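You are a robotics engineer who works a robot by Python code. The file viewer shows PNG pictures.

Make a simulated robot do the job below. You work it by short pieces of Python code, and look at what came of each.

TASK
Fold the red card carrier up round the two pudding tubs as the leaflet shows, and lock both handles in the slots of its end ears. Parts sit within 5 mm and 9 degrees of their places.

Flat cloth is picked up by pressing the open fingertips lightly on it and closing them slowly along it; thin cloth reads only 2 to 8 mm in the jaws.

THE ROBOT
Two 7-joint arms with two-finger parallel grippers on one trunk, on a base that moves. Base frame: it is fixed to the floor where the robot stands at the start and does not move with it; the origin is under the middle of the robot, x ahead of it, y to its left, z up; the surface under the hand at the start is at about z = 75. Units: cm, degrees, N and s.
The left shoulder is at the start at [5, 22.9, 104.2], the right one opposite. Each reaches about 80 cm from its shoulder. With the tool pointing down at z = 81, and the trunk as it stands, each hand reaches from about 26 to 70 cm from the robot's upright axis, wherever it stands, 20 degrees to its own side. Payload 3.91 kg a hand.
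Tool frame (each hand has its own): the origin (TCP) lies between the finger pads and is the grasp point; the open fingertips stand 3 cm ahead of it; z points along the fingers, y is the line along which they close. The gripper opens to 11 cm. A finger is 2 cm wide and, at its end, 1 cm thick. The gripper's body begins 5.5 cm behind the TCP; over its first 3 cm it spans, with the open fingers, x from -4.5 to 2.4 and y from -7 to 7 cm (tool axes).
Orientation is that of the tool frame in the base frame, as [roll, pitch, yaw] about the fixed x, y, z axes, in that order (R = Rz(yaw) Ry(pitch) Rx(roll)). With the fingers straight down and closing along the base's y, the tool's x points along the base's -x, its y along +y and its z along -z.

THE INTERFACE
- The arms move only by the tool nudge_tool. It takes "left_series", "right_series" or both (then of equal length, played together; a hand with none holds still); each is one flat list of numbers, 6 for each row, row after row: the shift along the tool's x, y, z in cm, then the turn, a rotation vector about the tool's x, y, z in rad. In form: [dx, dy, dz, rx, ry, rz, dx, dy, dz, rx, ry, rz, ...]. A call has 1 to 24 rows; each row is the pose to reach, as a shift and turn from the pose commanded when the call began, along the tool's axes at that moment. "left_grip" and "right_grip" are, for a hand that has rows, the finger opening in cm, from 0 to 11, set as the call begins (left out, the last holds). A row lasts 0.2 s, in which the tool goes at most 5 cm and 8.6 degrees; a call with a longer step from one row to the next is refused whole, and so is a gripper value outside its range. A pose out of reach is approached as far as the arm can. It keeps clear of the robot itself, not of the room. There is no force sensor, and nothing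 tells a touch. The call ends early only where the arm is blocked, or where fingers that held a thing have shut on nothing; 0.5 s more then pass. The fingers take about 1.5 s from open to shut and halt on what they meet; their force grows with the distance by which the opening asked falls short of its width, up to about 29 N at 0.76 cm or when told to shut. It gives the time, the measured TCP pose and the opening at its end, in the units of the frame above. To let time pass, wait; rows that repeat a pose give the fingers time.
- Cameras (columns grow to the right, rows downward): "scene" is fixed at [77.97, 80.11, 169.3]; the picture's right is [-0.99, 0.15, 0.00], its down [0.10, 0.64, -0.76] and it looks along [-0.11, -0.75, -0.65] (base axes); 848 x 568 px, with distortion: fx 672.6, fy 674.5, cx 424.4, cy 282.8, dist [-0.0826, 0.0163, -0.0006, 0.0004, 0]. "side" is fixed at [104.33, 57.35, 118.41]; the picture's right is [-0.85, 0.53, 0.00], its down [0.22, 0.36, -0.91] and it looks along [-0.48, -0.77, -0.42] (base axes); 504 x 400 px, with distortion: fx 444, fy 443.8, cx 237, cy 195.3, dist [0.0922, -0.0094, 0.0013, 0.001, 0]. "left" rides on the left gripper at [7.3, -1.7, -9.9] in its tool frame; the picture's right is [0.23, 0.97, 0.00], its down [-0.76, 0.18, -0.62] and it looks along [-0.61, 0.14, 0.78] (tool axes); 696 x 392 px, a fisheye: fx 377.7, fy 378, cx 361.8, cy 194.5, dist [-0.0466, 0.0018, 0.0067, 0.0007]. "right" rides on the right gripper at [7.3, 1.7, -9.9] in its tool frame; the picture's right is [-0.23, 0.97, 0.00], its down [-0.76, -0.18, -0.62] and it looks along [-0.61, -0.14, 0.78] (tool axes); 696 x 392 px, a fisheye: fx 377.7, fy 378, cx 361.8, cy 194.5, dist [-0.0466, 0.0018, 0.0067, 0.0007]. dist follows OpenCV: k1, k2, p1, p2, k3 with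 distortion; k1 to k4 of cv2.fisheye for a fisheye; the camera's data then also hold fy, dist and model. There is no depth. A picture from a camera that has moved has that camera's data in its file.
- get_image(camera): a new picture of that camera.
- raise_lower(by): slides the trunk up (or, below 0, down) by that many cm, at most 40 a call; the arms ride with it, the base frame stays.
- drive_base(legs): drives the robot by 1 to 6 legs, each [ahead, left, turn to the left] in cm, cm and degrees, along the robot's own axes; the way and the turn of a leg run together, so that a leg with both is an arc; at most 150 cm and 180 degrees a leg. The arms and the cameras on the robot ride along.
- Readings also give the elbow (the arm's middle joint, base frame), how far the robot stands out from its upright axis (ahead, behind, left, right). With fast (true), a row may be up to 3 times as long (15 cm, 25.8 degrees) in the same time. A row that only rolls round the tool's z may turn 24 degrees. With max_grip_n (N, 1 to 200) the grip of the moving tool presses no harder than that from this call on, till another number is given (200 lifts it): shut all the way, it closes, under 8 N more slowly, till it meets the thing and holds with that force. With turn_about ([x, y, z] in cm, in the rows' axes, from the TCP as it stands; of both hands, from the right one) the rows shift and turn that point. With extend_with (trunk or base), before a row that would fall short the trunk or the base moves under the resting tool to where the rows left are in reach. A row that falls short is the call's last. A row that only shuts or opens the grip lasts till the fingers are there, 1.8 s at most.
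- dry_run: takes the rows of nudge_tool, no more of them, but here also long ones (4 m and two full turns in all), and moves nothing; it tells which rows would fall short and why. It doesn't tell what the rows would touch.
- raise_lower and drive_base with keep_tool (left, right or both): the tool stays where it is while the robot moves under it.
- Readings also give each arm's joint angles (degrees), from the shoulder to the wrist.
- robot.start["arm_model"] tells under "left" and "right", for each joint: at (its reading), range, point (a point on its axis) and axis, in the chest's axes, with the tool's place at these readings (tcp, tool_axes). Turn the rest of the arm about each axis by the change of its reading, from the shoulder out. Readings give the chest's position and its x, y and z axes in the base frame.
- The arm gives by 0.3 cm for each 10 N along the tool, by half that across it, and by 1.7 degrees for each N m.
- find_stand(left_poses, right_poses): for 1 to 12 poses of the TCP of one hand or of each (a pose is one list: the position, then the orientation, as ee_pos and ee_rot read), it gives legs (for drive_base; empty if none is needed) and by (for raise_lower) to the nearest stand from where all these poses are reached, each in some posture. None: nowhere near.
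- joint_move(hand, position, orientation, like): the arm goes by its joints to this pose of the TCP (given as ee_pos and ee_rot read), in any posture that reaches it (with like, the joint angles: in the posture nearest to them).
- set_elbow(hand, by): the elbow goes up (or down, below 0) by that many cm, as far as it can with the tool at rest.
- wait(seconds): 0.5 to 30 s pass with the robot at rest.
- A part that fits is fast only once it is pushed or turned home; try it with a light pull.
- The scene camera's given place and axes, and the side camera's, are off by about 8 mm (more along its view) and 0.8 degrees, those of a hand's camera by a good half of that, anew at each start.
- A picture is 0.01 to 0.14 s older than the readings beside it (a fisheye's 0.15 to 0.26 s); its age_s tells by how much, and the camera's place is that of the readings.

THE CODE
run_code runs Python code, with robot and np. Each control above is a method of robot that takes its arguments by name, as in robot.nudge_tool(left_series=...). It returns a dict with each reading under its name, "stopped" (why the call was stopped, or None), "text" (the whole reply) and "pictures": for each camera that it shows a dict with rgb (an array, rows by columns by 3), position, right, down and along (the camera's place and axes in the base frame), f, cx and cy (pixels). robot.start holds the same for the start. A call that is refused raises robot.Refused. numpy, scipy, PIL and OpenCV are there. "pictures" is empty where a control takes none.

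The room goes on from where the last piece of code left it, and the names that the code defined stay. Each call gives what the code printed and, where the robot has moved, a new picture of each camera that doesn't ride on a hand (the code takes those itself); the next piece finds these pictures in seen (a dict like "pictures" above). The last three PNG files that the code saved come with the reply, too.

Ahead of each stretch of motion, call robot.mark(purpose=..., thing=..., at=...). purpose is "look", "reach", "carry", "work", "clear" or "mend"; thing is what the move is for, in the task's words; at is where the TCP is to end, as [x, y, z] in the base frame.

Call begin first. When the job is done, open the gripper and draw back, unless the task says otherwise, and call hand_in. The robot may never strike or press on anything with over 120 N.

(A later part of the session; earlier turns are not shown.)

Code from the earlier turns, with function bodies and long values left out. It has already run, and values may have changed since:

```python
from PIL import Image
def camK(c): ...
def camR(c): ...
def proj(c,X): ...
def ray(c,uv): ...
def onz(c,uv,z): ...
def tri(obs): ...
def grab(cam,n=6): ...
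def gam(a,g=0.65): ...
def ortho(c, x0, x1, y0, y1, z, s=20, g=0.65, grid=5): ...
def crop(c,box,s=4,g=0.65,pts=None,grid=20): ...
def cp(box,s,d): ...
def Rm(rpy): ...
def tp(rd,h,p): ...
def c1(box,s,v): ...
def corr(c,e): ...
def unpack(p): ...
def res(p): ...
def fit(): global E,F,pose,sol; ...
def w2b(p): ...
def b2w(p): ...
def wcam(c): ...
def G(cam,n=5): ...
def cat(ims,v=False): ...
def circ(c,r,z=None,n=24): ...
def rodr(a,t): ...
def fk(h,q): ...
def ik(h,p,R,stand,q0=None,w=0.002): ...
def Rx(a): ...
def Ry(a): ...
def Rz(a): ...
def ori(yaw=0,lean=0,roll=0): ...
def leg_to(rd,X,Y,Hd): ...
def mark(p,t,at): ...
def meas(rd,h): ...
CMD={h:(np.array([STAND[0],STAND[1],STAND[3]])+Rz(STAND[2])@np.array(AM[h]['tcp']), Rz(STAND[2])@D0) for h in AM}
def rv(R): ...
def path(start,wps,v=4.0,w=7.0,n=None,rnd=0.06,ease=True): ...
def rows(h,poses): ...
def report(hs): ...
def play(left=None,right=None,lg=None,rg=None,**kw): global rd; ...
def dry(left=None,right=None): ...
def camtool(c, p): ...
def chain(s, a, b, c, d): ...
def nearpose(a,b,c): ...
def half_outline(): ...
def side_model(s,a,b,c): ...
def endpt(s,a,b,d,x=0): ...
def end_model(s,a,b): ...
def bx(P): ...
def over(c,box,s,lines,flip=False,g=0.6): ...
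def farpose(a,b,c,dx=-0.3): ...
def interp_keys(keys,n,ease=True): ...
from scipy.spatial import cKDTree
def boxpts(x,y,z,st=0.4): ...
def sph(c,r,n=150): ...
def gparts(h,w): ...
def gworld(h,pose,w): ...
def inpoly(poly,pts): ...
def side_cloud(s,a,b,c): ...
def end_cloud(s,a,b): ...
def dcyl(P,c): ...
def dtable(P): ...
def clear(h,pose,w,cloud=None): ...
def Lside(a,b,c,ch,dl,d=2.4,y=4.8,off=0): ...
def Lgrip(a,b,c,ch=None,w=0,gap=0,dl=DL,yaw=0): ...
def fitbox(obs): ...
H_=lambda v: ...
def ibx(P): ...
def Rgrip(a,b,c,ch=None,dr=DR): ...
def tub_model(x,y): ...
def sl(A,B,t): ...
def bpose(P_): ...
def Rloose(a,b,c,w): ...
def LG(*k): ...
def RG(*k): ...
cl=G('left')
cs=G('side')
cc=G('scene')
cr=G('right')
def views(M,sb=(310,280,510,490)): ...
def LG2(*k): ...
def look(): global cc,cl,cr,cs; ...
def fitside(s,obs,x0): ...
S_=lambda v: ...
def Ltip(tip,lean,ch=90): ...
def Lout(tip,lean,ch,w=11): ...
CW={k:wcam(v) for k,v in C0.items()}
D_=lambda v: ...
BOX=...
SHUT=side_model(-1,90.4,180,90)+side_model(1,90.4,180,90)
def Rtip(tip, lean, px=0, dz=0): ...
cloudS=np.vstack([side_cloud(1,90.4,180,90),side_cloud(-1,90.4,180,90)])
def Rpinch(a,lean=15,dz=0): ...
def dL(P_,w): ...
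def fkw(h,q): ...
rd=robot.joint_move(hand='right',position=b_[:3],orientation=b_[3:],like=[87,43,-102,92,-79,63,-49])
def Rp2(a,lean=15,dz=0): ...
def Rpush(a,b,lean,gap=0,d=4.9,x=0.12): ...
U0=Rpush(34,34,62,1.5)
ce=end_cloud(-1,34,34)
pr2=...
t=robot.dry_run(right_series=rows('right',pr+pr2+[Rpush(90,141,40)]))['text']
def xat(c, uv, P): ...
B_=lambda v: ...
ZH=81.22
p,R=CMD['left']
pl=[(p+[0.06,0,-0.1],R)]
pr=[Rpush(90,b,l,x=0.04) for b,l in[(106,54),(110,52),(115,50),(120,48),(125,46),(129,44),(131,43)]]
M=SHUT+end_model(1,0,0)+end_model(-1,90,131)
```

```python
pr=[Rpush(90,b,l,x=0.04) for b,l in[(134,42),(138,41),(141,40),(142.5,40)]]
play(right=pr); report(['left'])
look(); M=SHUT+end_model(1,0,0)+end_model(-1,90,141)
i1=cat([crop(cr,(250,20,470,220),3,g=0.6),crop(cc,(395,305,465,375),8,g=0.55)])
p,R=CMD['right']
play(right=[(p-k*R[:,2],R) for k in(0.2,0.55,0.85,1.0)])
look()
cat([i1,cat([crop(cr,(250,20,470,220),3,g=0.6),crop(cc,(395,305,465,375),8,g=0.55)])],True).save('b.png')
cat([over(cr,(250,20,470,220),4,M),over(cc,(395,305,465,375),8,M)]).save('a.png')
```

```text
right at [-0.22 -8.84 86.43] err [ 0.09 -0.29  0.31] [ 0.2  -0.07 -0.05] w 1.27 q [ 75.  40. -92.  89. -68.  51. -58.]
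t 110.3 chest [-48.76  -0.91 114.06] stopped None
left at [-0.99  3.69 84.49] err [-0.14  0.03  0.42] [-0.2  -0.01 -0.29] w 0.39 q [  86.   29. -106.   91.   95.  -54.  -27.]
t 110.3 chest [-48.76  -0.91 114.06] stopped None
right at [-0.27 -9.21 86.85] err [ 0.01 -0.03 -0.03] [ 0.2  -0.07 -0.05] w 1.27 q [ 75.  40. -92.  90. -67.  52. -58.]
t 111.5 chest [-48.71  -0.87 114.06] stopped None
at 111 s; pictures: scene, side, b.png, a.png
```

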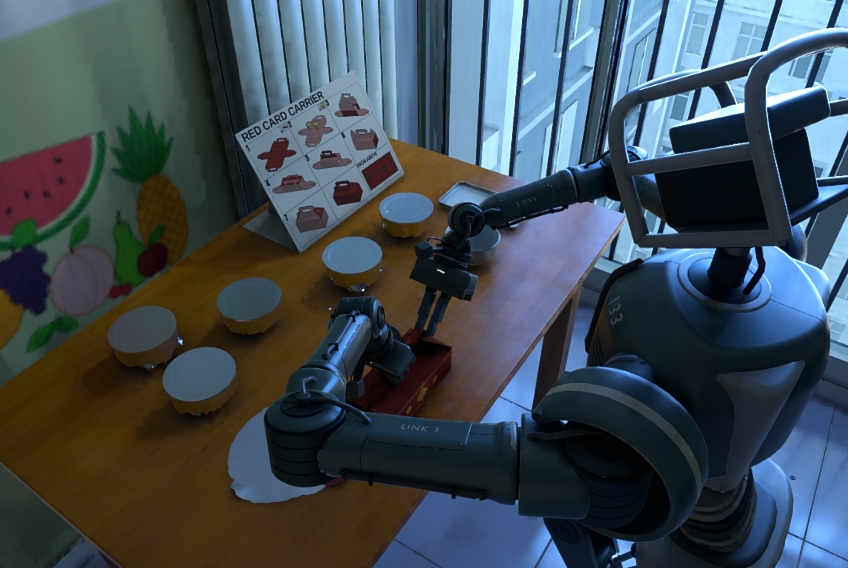

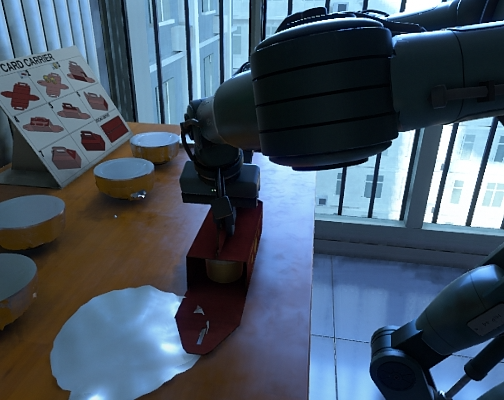

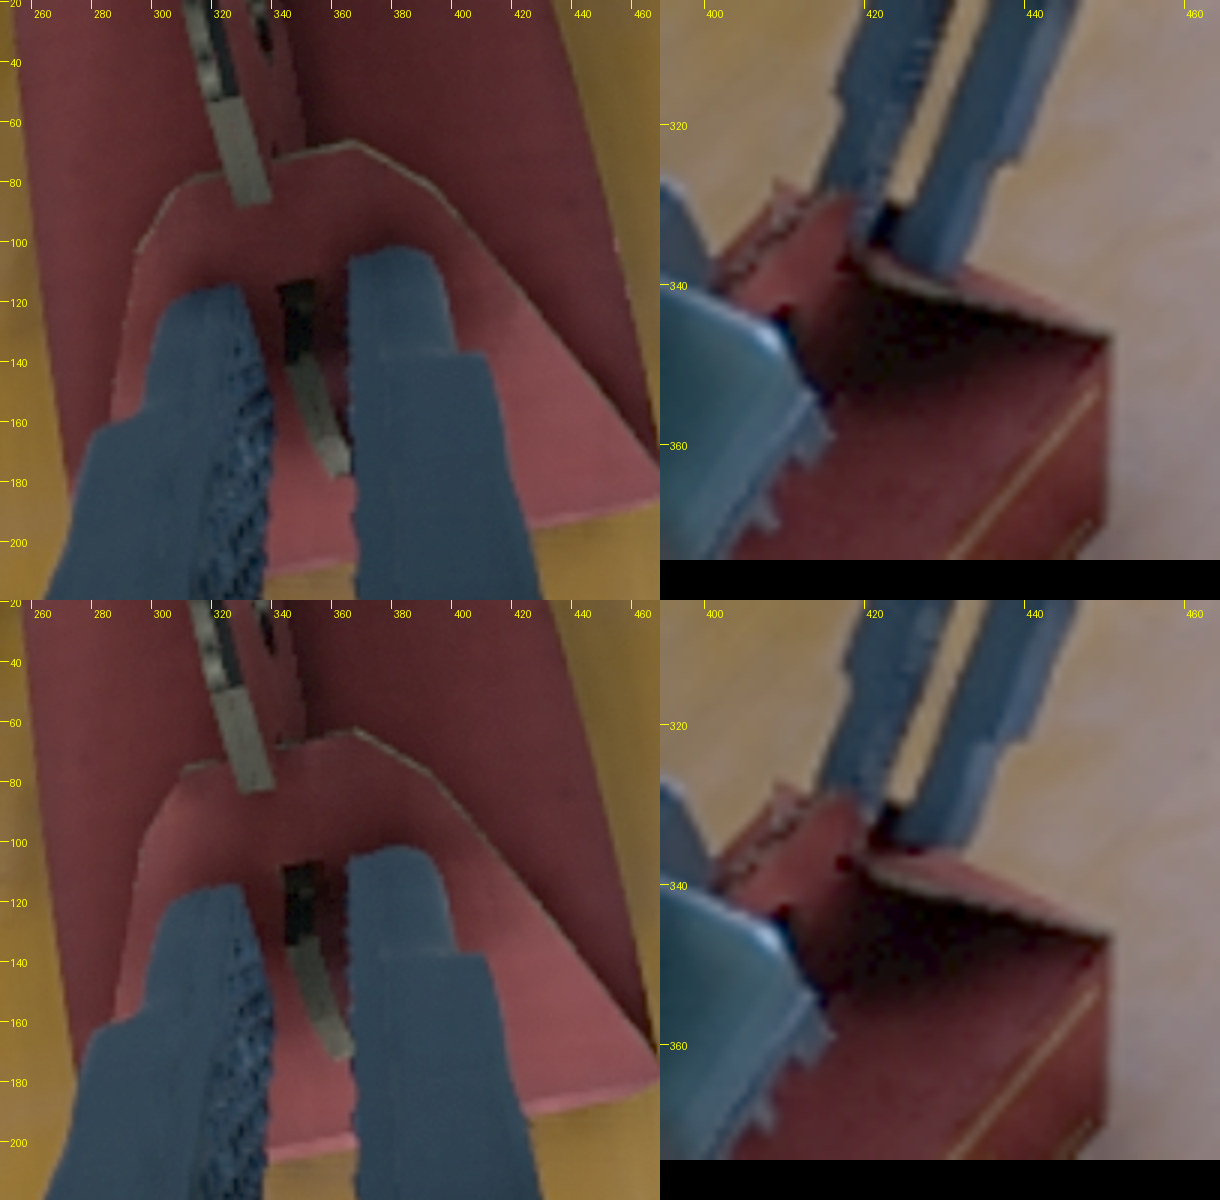

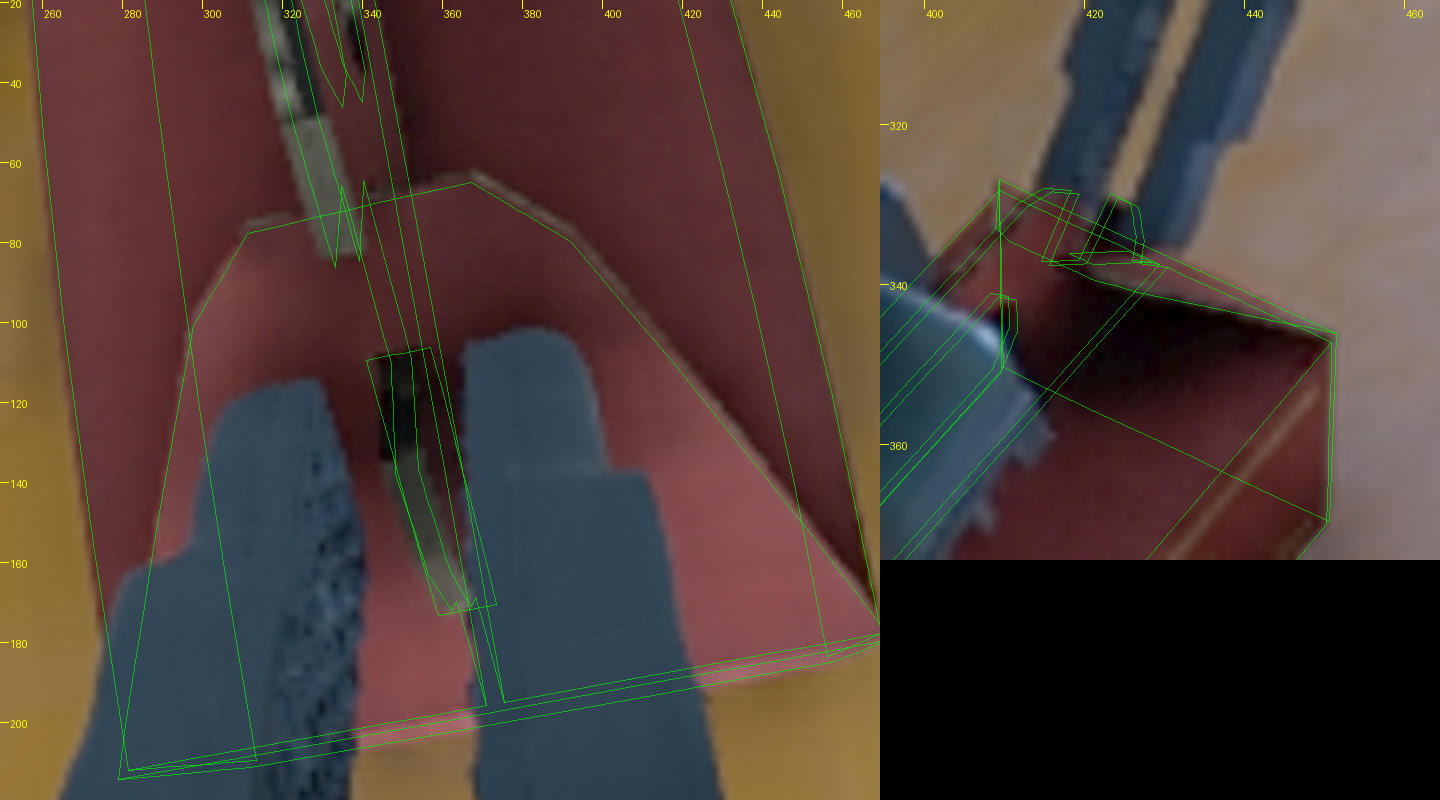

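```python
cloudE=end_cloud(-1,90,141)
RH=Rtip((0.03,-2.0,84.6),38)
pr=path(CMD['right'],[Rtip((0.03,-5.6,86.9),39),Rtip((0.03,-3.6,86.6),38),RH],n=7,rnd=0.04)
TL=cKDTree(np.vstack(list(gworld('left',CMD['left'],.4).values())))
for P_ in pr: print(clear('right',P_,2,cloudE).split('|')[2],clear('right',P_,2,cloudS).split('|')[2],dL(P_,2))
t=robot.dry_run(right_series=rows('right',pr))['text']; print(t); assert 'every row' in t
mark('reach','both handles of the carrier',RH[0])
play(right=pr,rg=2.0)
cr=G('right'); i1=crop(cr,(220,0,500,260),2)
play(right=[CMD['right']],rg=0); report(['left'])
look(); views(M); cat([i1,crop(cr,(220,0,500,260),2)]).save('b.png')
```

```text
card f+ 1.0 f- 1.0 body 9.4 cam 14.0 wrist 13.0  card f+ 0.9 f- 0.9 body 7.9 cam 12.1 wrist 11.7 L 8.6
 card f+ 1.2 f- 1.2 body 9.7 cam 14.8 wrist 13.2  card f+ 0.9 f- 0.9 body 8.1 cam 12.7 wrist 11.7 L 7.6
 card f+ 1.1 f- 1.1 body 9.6 cam 15.3 wrist 13.2  card f+ 0.9 f- 0.9 body 8.0 cam 13.1 wrist 11.6 L 6.4
 card f+ 0.8 f- 0.8 body 8.7 cam 15.0 wrist 12.3  card f+ 0.9 f- 0.9 body 7.1 cam 12.6 wrist 10.6 L 5.4
 card f+ 1.1 f- 1.1 body 7.4 cam 14.2 wrist 11.1  card f+ 0.9 f- 0.9 body 5.8 cam 11.7 wrist 9.4 L 4.9
 card f+ 1.0 f- 1.0 body 6.4 cam 13.4 wrist 10.0  card f+ 0.9 f- 0.9 body 4.7 cam 10.8 wrist 8.3 L 3.9
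 card f+ 1.0 f- 1.0 body 5.9 cam 13.0 wrist 9.6  card f+ 0.9 f- 0.9 body 4.3 cam 10.5 wrist 7.8 L 3.5
every row is in reach
right at [-0.62 -3.44 86.92] err [-0.05  0.04 -0.04] [-0.1  -0.   -0.09] w 1.96 q [ 77.  32. -94.  89. -73.  50. -48.]
t 113.3 chest [-48.71  -0.87 114.06] stopped None
right at [-0.65 -3.43 86.93] err [-0.08  0.05 -0.03] [-0.1  -0.08 -0.15] w 0.37 q [ 78.  32. -94.  89. -73.  50. -48.]
t 114.1 chest [-48.71  -0.87 114.06] stopped None
left at [-0.99  3.69 84.49] err [-0.14  0.03  0.42] [-0.2  -0.01 -0.29] w 0.39 q [  86.   29. -106.   92.   95.  -54.  -27.]
t 114.1 chest [-48.71  -0.87 114.06] stopped None
at 114 s; pictures: scene, side, a.png, c.png, b.png
```

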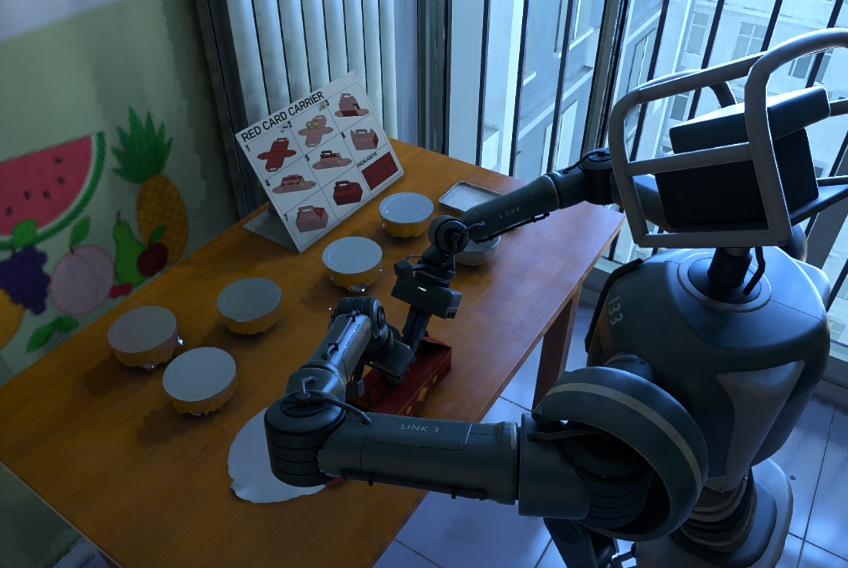

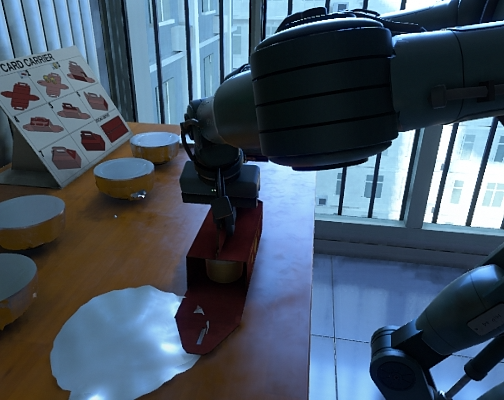

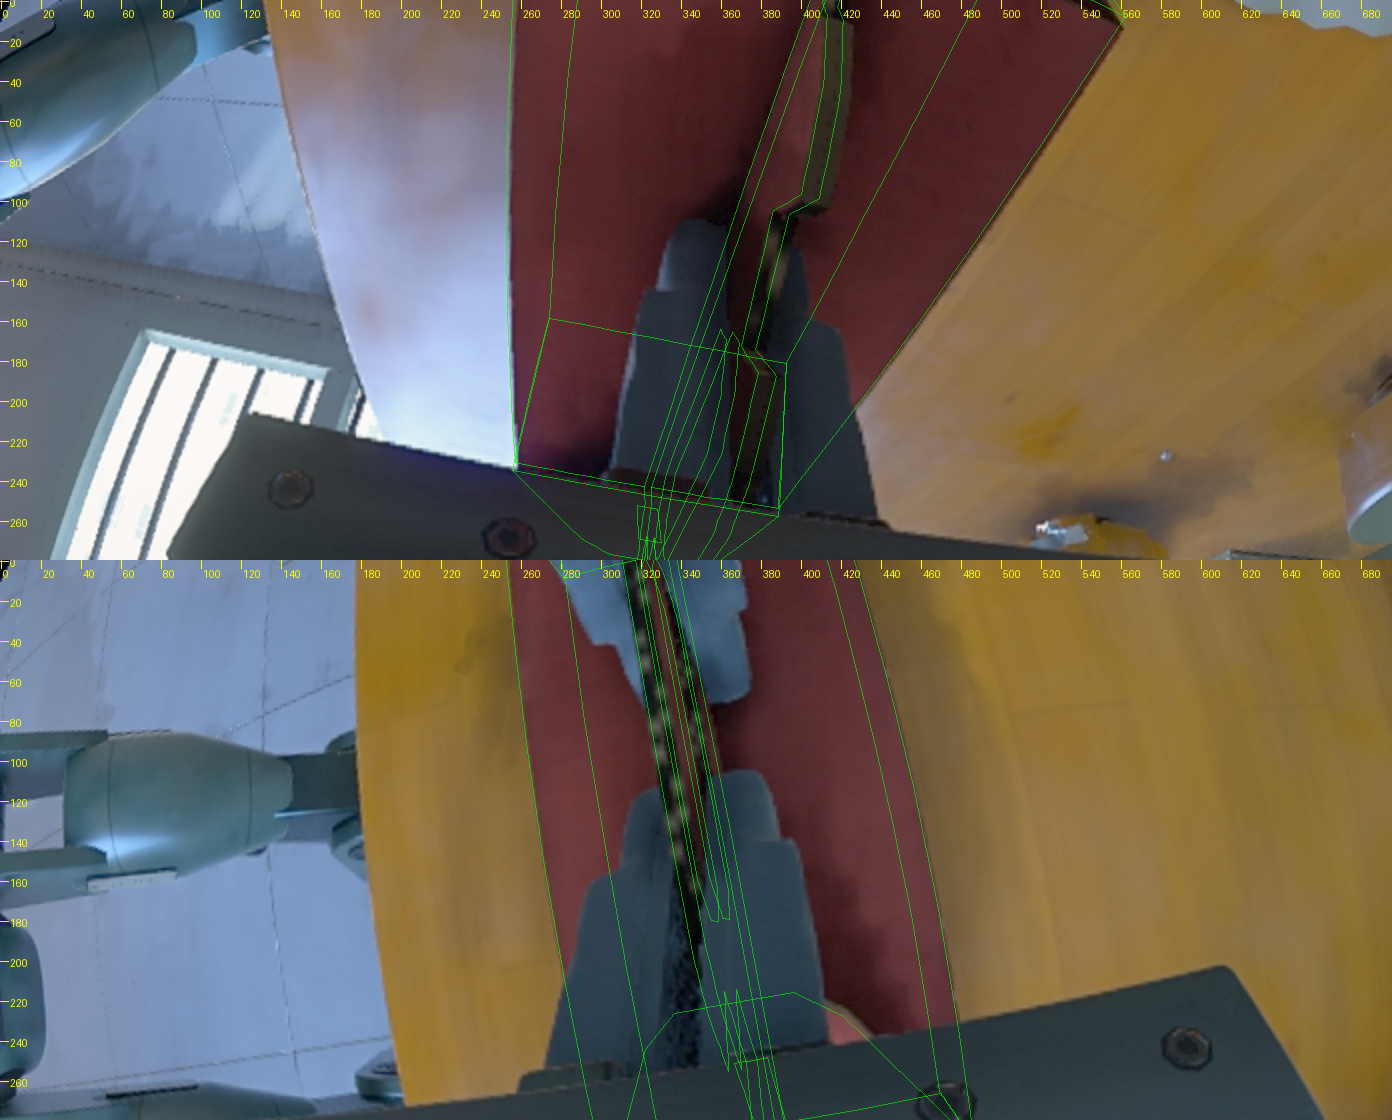

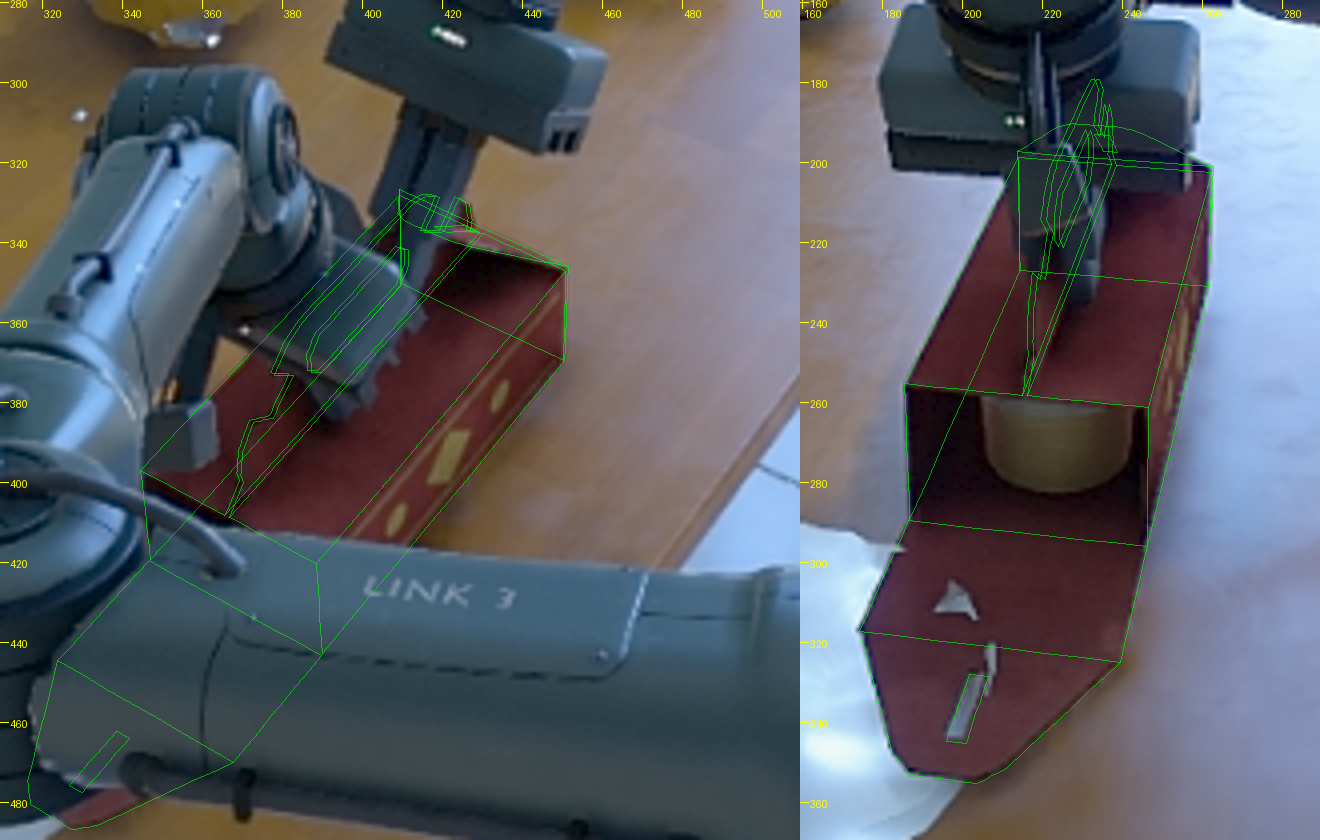

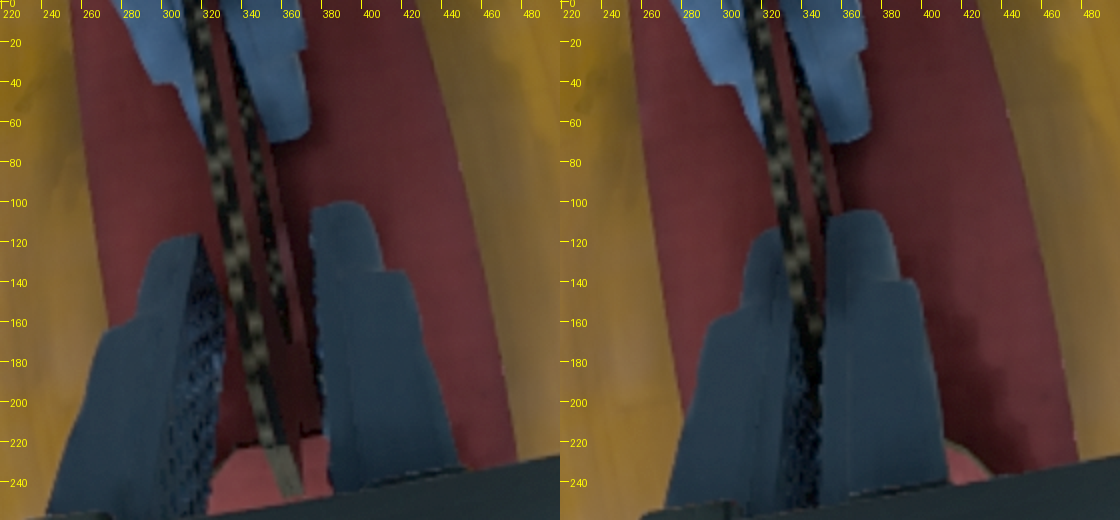

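```python
p,R=CMD['left']; RV=Rz(BOX[2])@ori(-90,0)
pb=np.array([6.3,22.3,79.3])
pl=[(p+[0,0,0.15],R),(p+[0,0,0.4],R),(p+[0,0,0.8],R)]
pl+=path(pl[-1],[Ltip((0,4.5,84),19),Ltip((0,12,84),14),(pb+[-0.5,-1,2],RV),(pb,RV)],v=3.5,rnd=0.03)
p2,R2_=CMD['right']; pr=[(p2+[0.05,0,-0.12],R2_),(p2+[0.05,0,-0.25],R2_)]
for P_ in pl[3:]: print(P_[0].round(1),clear('left',P_,4,cloudS))
t=robot.dry_run(left_series=rows('left',pl+[(pb+[5.2,2,-1.3],RV)]))['text']; print(t); assert 'every row' in t
mark('reach','grey plate lying on the left flap',pb)
play(left=pl,right=pr,lg=4)
look(); views(M,(220,300,470,510))
```

```text
[-1.  5. 86.] table f 7.9 body 15.4 cam 16.3 wr 19.3 | bowls 20.7 tubs 2.6 | card f+ 1.7 f- 1.7 body 3.9 cam 9.6 wrist 7.4
[-1.2  7.9 86.9] table f 8.7 body 16.4 cam 17.5 wr 20.2 | bowls 20.2 tubs 3.4 | card f+ 1.9 f- 1.9 body 5.5 cam 12.3 wrist 9.3
[-1.3 11.1 86.9] table f 8.7 body 16.6 cam 17.9 wr 20.4 | bowls 19.6 tubs 4.1 | card f+ 1.9 f- 1.9 body 6.5 cam 14.7 wrist 10.9
[-0.7 13.9 86.3] table f 8.2 body 16.2 cam 17.9 wr 20.0 | bowls 18.4 tubs 5.1 | card f+ 3.1 f- 3.1 body 7.3 cam 16.4 wrist 12.0
[ 1.2 16.1 84.9] table f 6.8 body 14.9 cam 17.1 wr 18.7 | bowls 15.9 tubs 6.2 | card f+ 4.2 f- 4.2 body 7.2 cam 17.2 wrist 12.1
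[ 3.1 18.2 83.4] table f 5.3 body 13.7 cam 16.2 wr 17.4 | bowls 13.6 tubs 8.2 | card f+ 6.7 f- 6.4 body 7.5 cam 18.1 wrist 12.3
[ 5.  20.4 81.9] table f 3.9 body 12.4 cam 15.3 wr 16.0 | bowls 11.2 tubs 10.6 | card f+ 9.5 f- 8.6 body 8.3 cam 19.1 wrist 12.8
[ 6.  21.8 80.3] table f 2.3 body 10.8 cam 13.9 wr 14.3 | bowls 9.4 tubs 10.8 | card f+ 11.3 f- 10.0 body 8.1 cam 19.4 wrist 12.6
[ 6.3 22.3 79.3] table f 1.3 body 9.8 cam 12.9 wr 13.3 | bowls 8.7 tubs 10.9 | card f+ 11.8 f- 10.5 body 8.0 cam 19.4 wrist 12.3
every row is in reach
left at [ 6.36 22.15 79.27] err [ 0.06 -0.15 -0.03] [-0.3   0.09 -0.09] w 3.95 q [  83.   34. -110.   70.   93.  -66.  -50.]
right at [-0.6  -3.42 86.93] err [-0.08  0.06  0.22] [-0.1  -0.    0.01] w 0.37 q [ 78.  32. -95.  88. -72.  49. -48.]
t 116.9 chest [-48.75  -0.88 114.17] stopped None
at 117 s; pictures: scene, side, a.png, c.png
```

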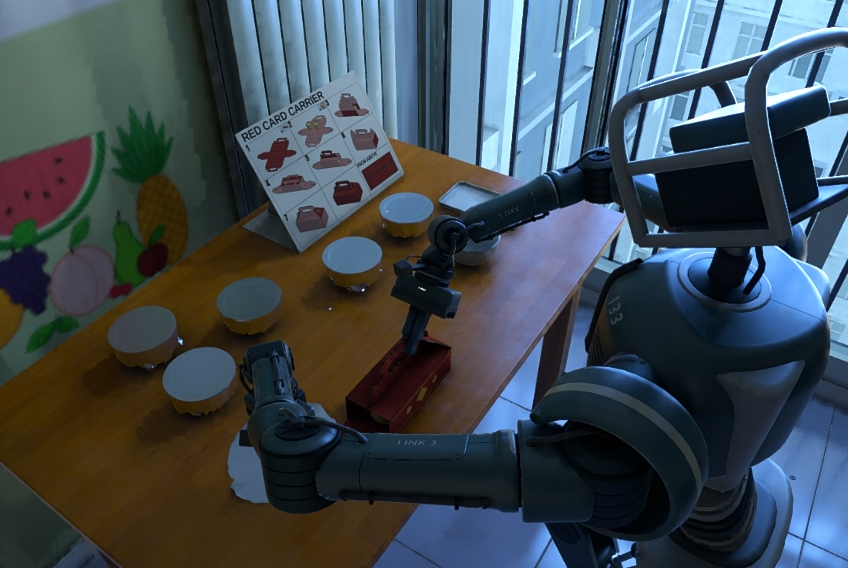

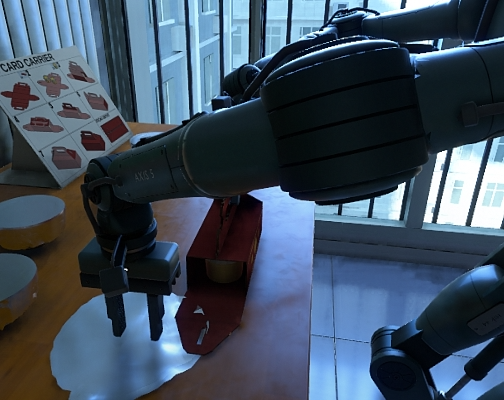

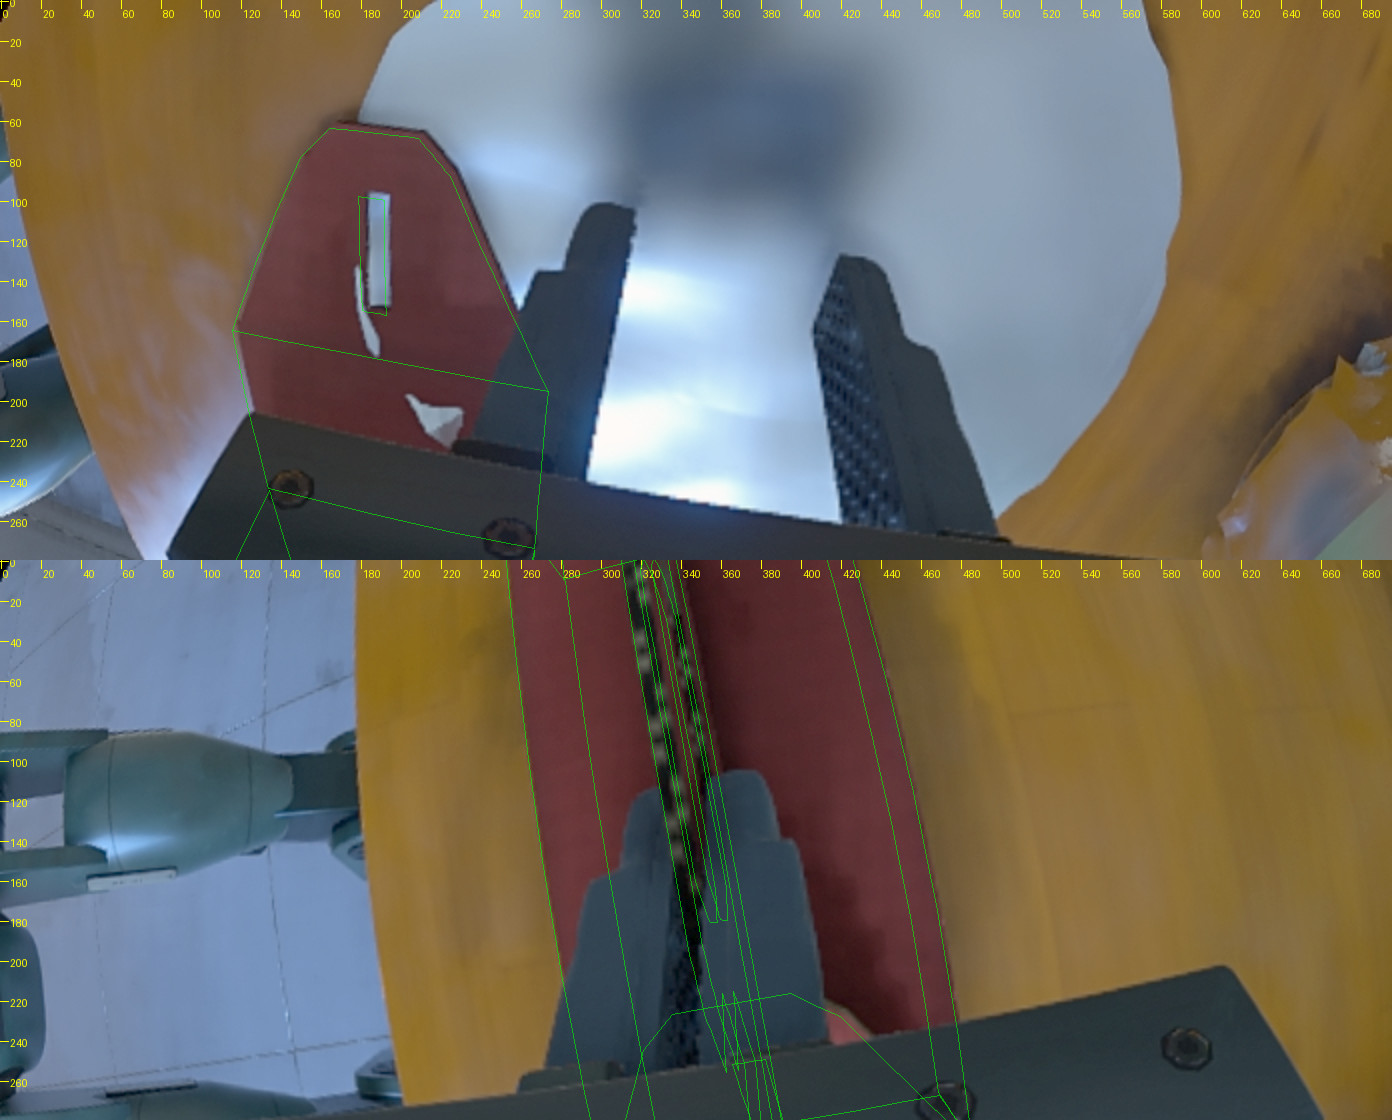

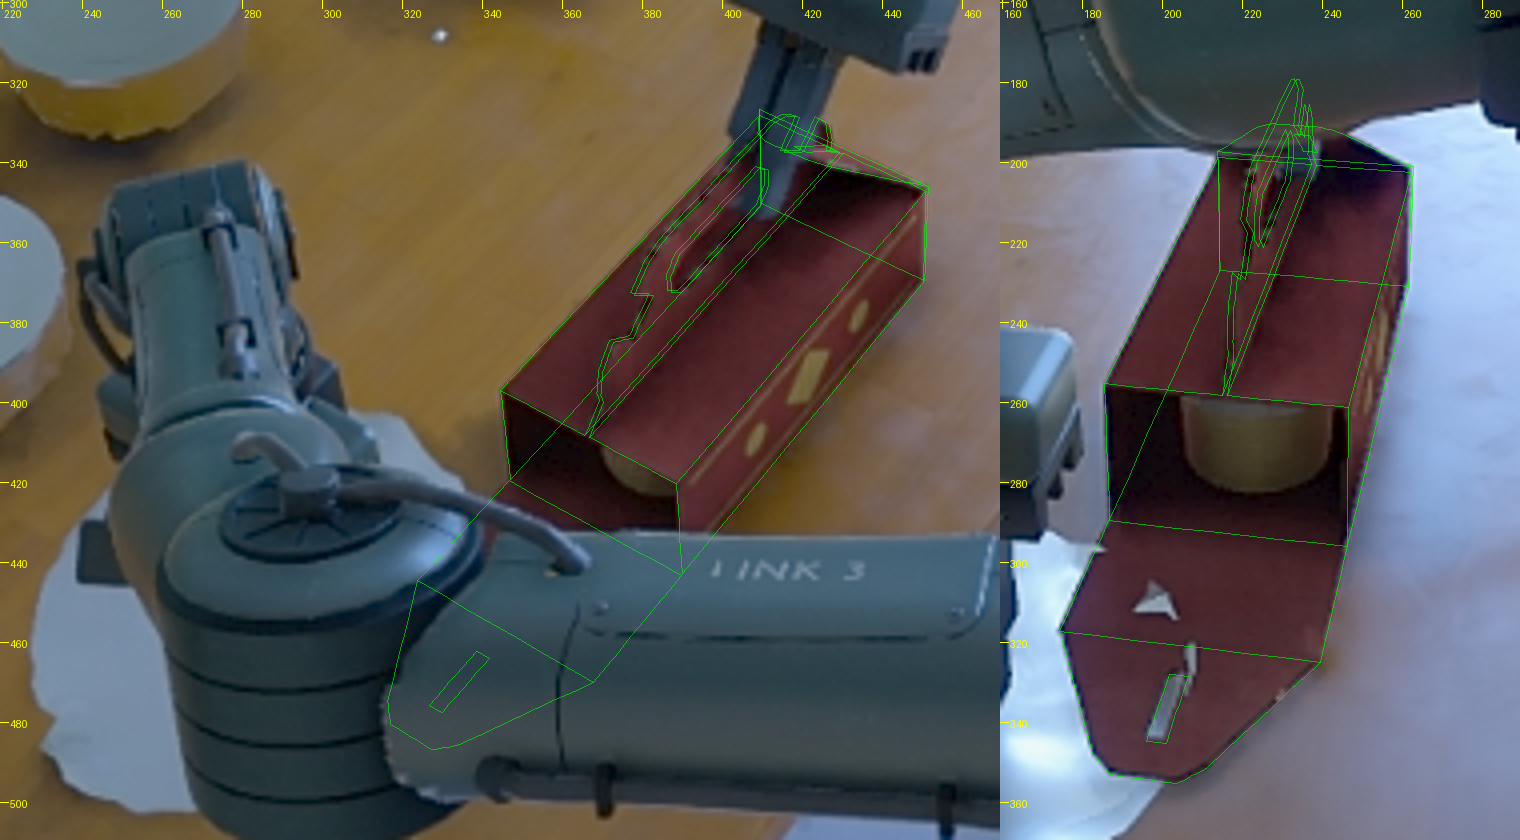

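```python
report()
look()
import inspect
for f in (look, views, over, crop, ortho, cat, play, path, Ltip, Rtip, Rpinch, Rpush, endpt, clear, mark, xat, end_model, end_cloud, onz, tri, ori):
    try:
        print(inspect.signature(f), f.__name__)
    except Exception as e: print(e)
from PIL import Image
Image.fromarray(cs['rgb']).resize((1260,1000),Image.LANCZOS).save('a.png')
Image.fromarray(cc['rgb']).resize((1272,852),Image.LANCZOS).save('b.png')
Image.fromarray(cl['rgb']).resize((1392,784),Image.LANCZOS).save('c.png')
```

```text
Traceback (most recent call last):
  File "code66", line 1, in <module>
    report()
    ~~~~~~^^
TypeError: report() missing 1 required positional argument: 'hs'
at 117 s; pictures: none, as the robot has not moved
```

```python
report(['left','right'])
look()
import inspect
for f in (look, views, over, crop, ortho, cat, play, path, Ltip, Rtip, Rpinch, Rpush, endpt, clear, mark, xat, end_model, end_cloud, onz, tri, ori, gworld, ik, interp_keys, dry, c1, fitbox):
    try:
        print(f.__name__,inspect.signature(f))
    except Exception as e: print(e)
from PIL import Image
print(type(cs), cs.keys() if hasattr(cs,'keys') else None)
Image.fromarray(cs['rgb']).resize((1260,1000),Image.LANCZOS).save('a.png')
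Image.fromarray(cc['rgb']).resize((1272,852),Image.LANCZOS).save('b.png')
Image.fromarray(cl['rgb']).resize((1392,784),Image.LANCZOS).save('c.png')
```

```text
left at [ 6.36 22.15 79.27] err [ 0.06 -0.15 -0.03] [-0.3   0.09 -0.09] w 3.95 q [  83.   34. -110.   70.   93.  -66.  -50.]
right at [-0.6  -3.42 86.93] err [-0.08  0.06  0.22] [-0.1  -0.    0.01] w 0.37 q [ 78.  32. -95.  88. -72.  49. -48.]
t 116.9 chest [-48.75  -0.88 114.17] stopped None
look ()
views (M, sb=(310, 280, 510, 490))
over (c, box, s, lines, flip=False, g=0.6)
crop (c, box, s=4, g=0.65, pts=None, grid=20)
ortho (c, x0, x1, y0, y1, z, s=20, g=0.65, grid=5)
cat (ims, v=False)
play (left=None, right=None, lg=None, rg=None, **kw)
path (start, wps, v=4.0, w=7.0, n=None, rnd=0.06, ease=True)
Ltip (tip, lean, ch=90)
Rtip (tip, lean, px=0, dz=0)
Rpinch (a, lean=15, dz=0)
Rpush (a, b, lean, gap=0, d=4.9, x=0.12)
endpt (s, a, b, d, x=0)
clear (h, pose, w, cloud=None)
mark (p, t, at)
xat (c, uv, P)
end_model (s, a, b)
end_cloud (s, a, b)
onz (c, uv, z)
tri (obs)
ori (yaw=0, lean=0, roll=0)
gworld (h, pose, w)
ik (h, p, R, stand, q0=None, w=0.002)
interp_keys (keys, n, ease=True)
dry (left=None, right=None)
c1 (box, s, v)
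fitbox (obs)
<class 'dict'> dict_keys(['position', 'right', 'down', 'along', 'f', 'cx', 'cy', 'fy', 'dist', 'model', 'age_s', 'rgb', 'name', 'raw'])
at 117 s; pictures: a.png, b.png, c.png
```

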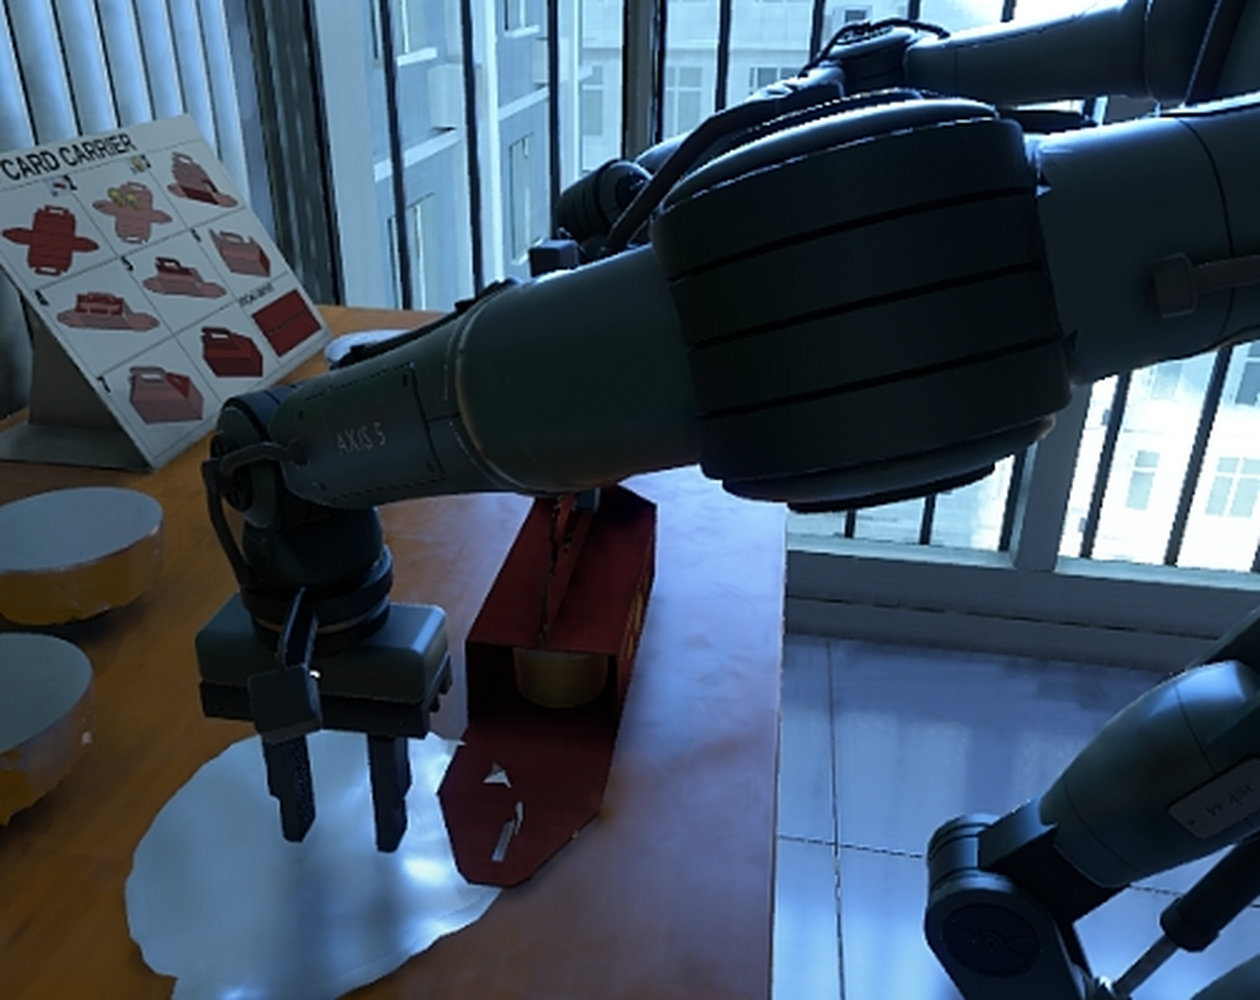

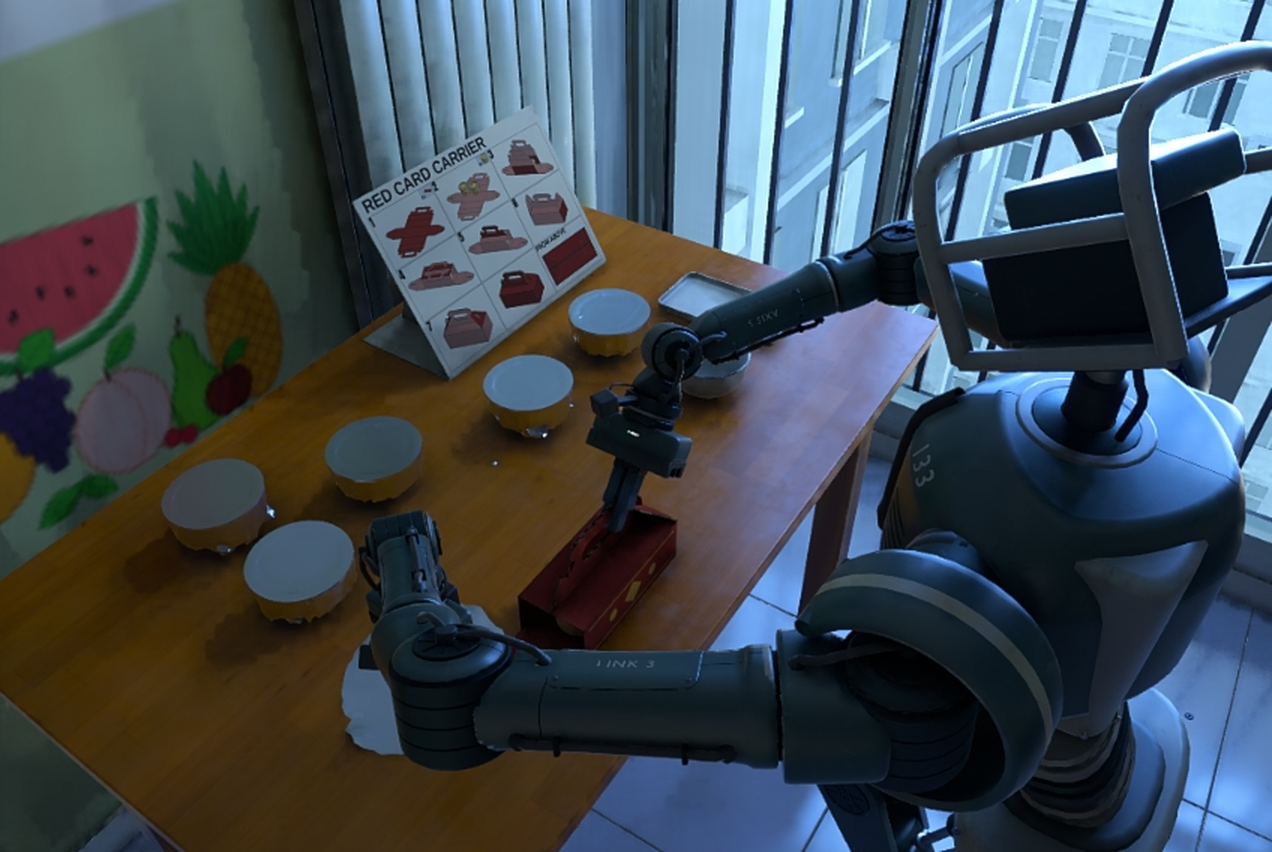

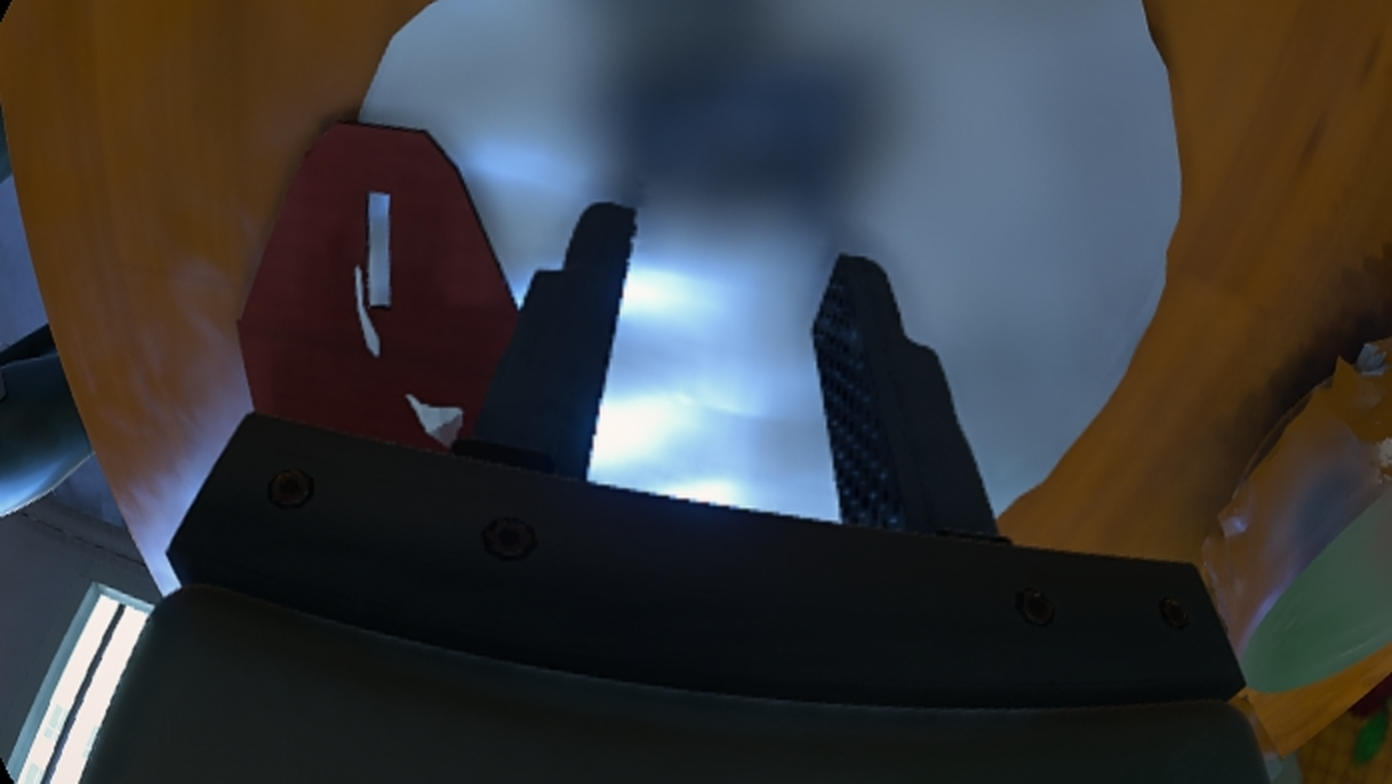

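```python
a=ortho(CW['side'],-10,22,6,36,75.15,s=22,grid=2); b=ortho(cs,-10,22,6,36,75.15,s=22,grid=2)
cat([a,b]).save('a.png')
a=ortho(CW['scene'],-10,22,6,36,75.15,s=22,grid=2); b=ortho(cl,-10,22,6,36,75.15,s=22,grid=2)
cat([a,b]).save('b.png')
crop(cs,(140,270,270,380),s=9).save('c.png')
```

```text
at 117 s; pictures: a.png, b.png, c.png
```

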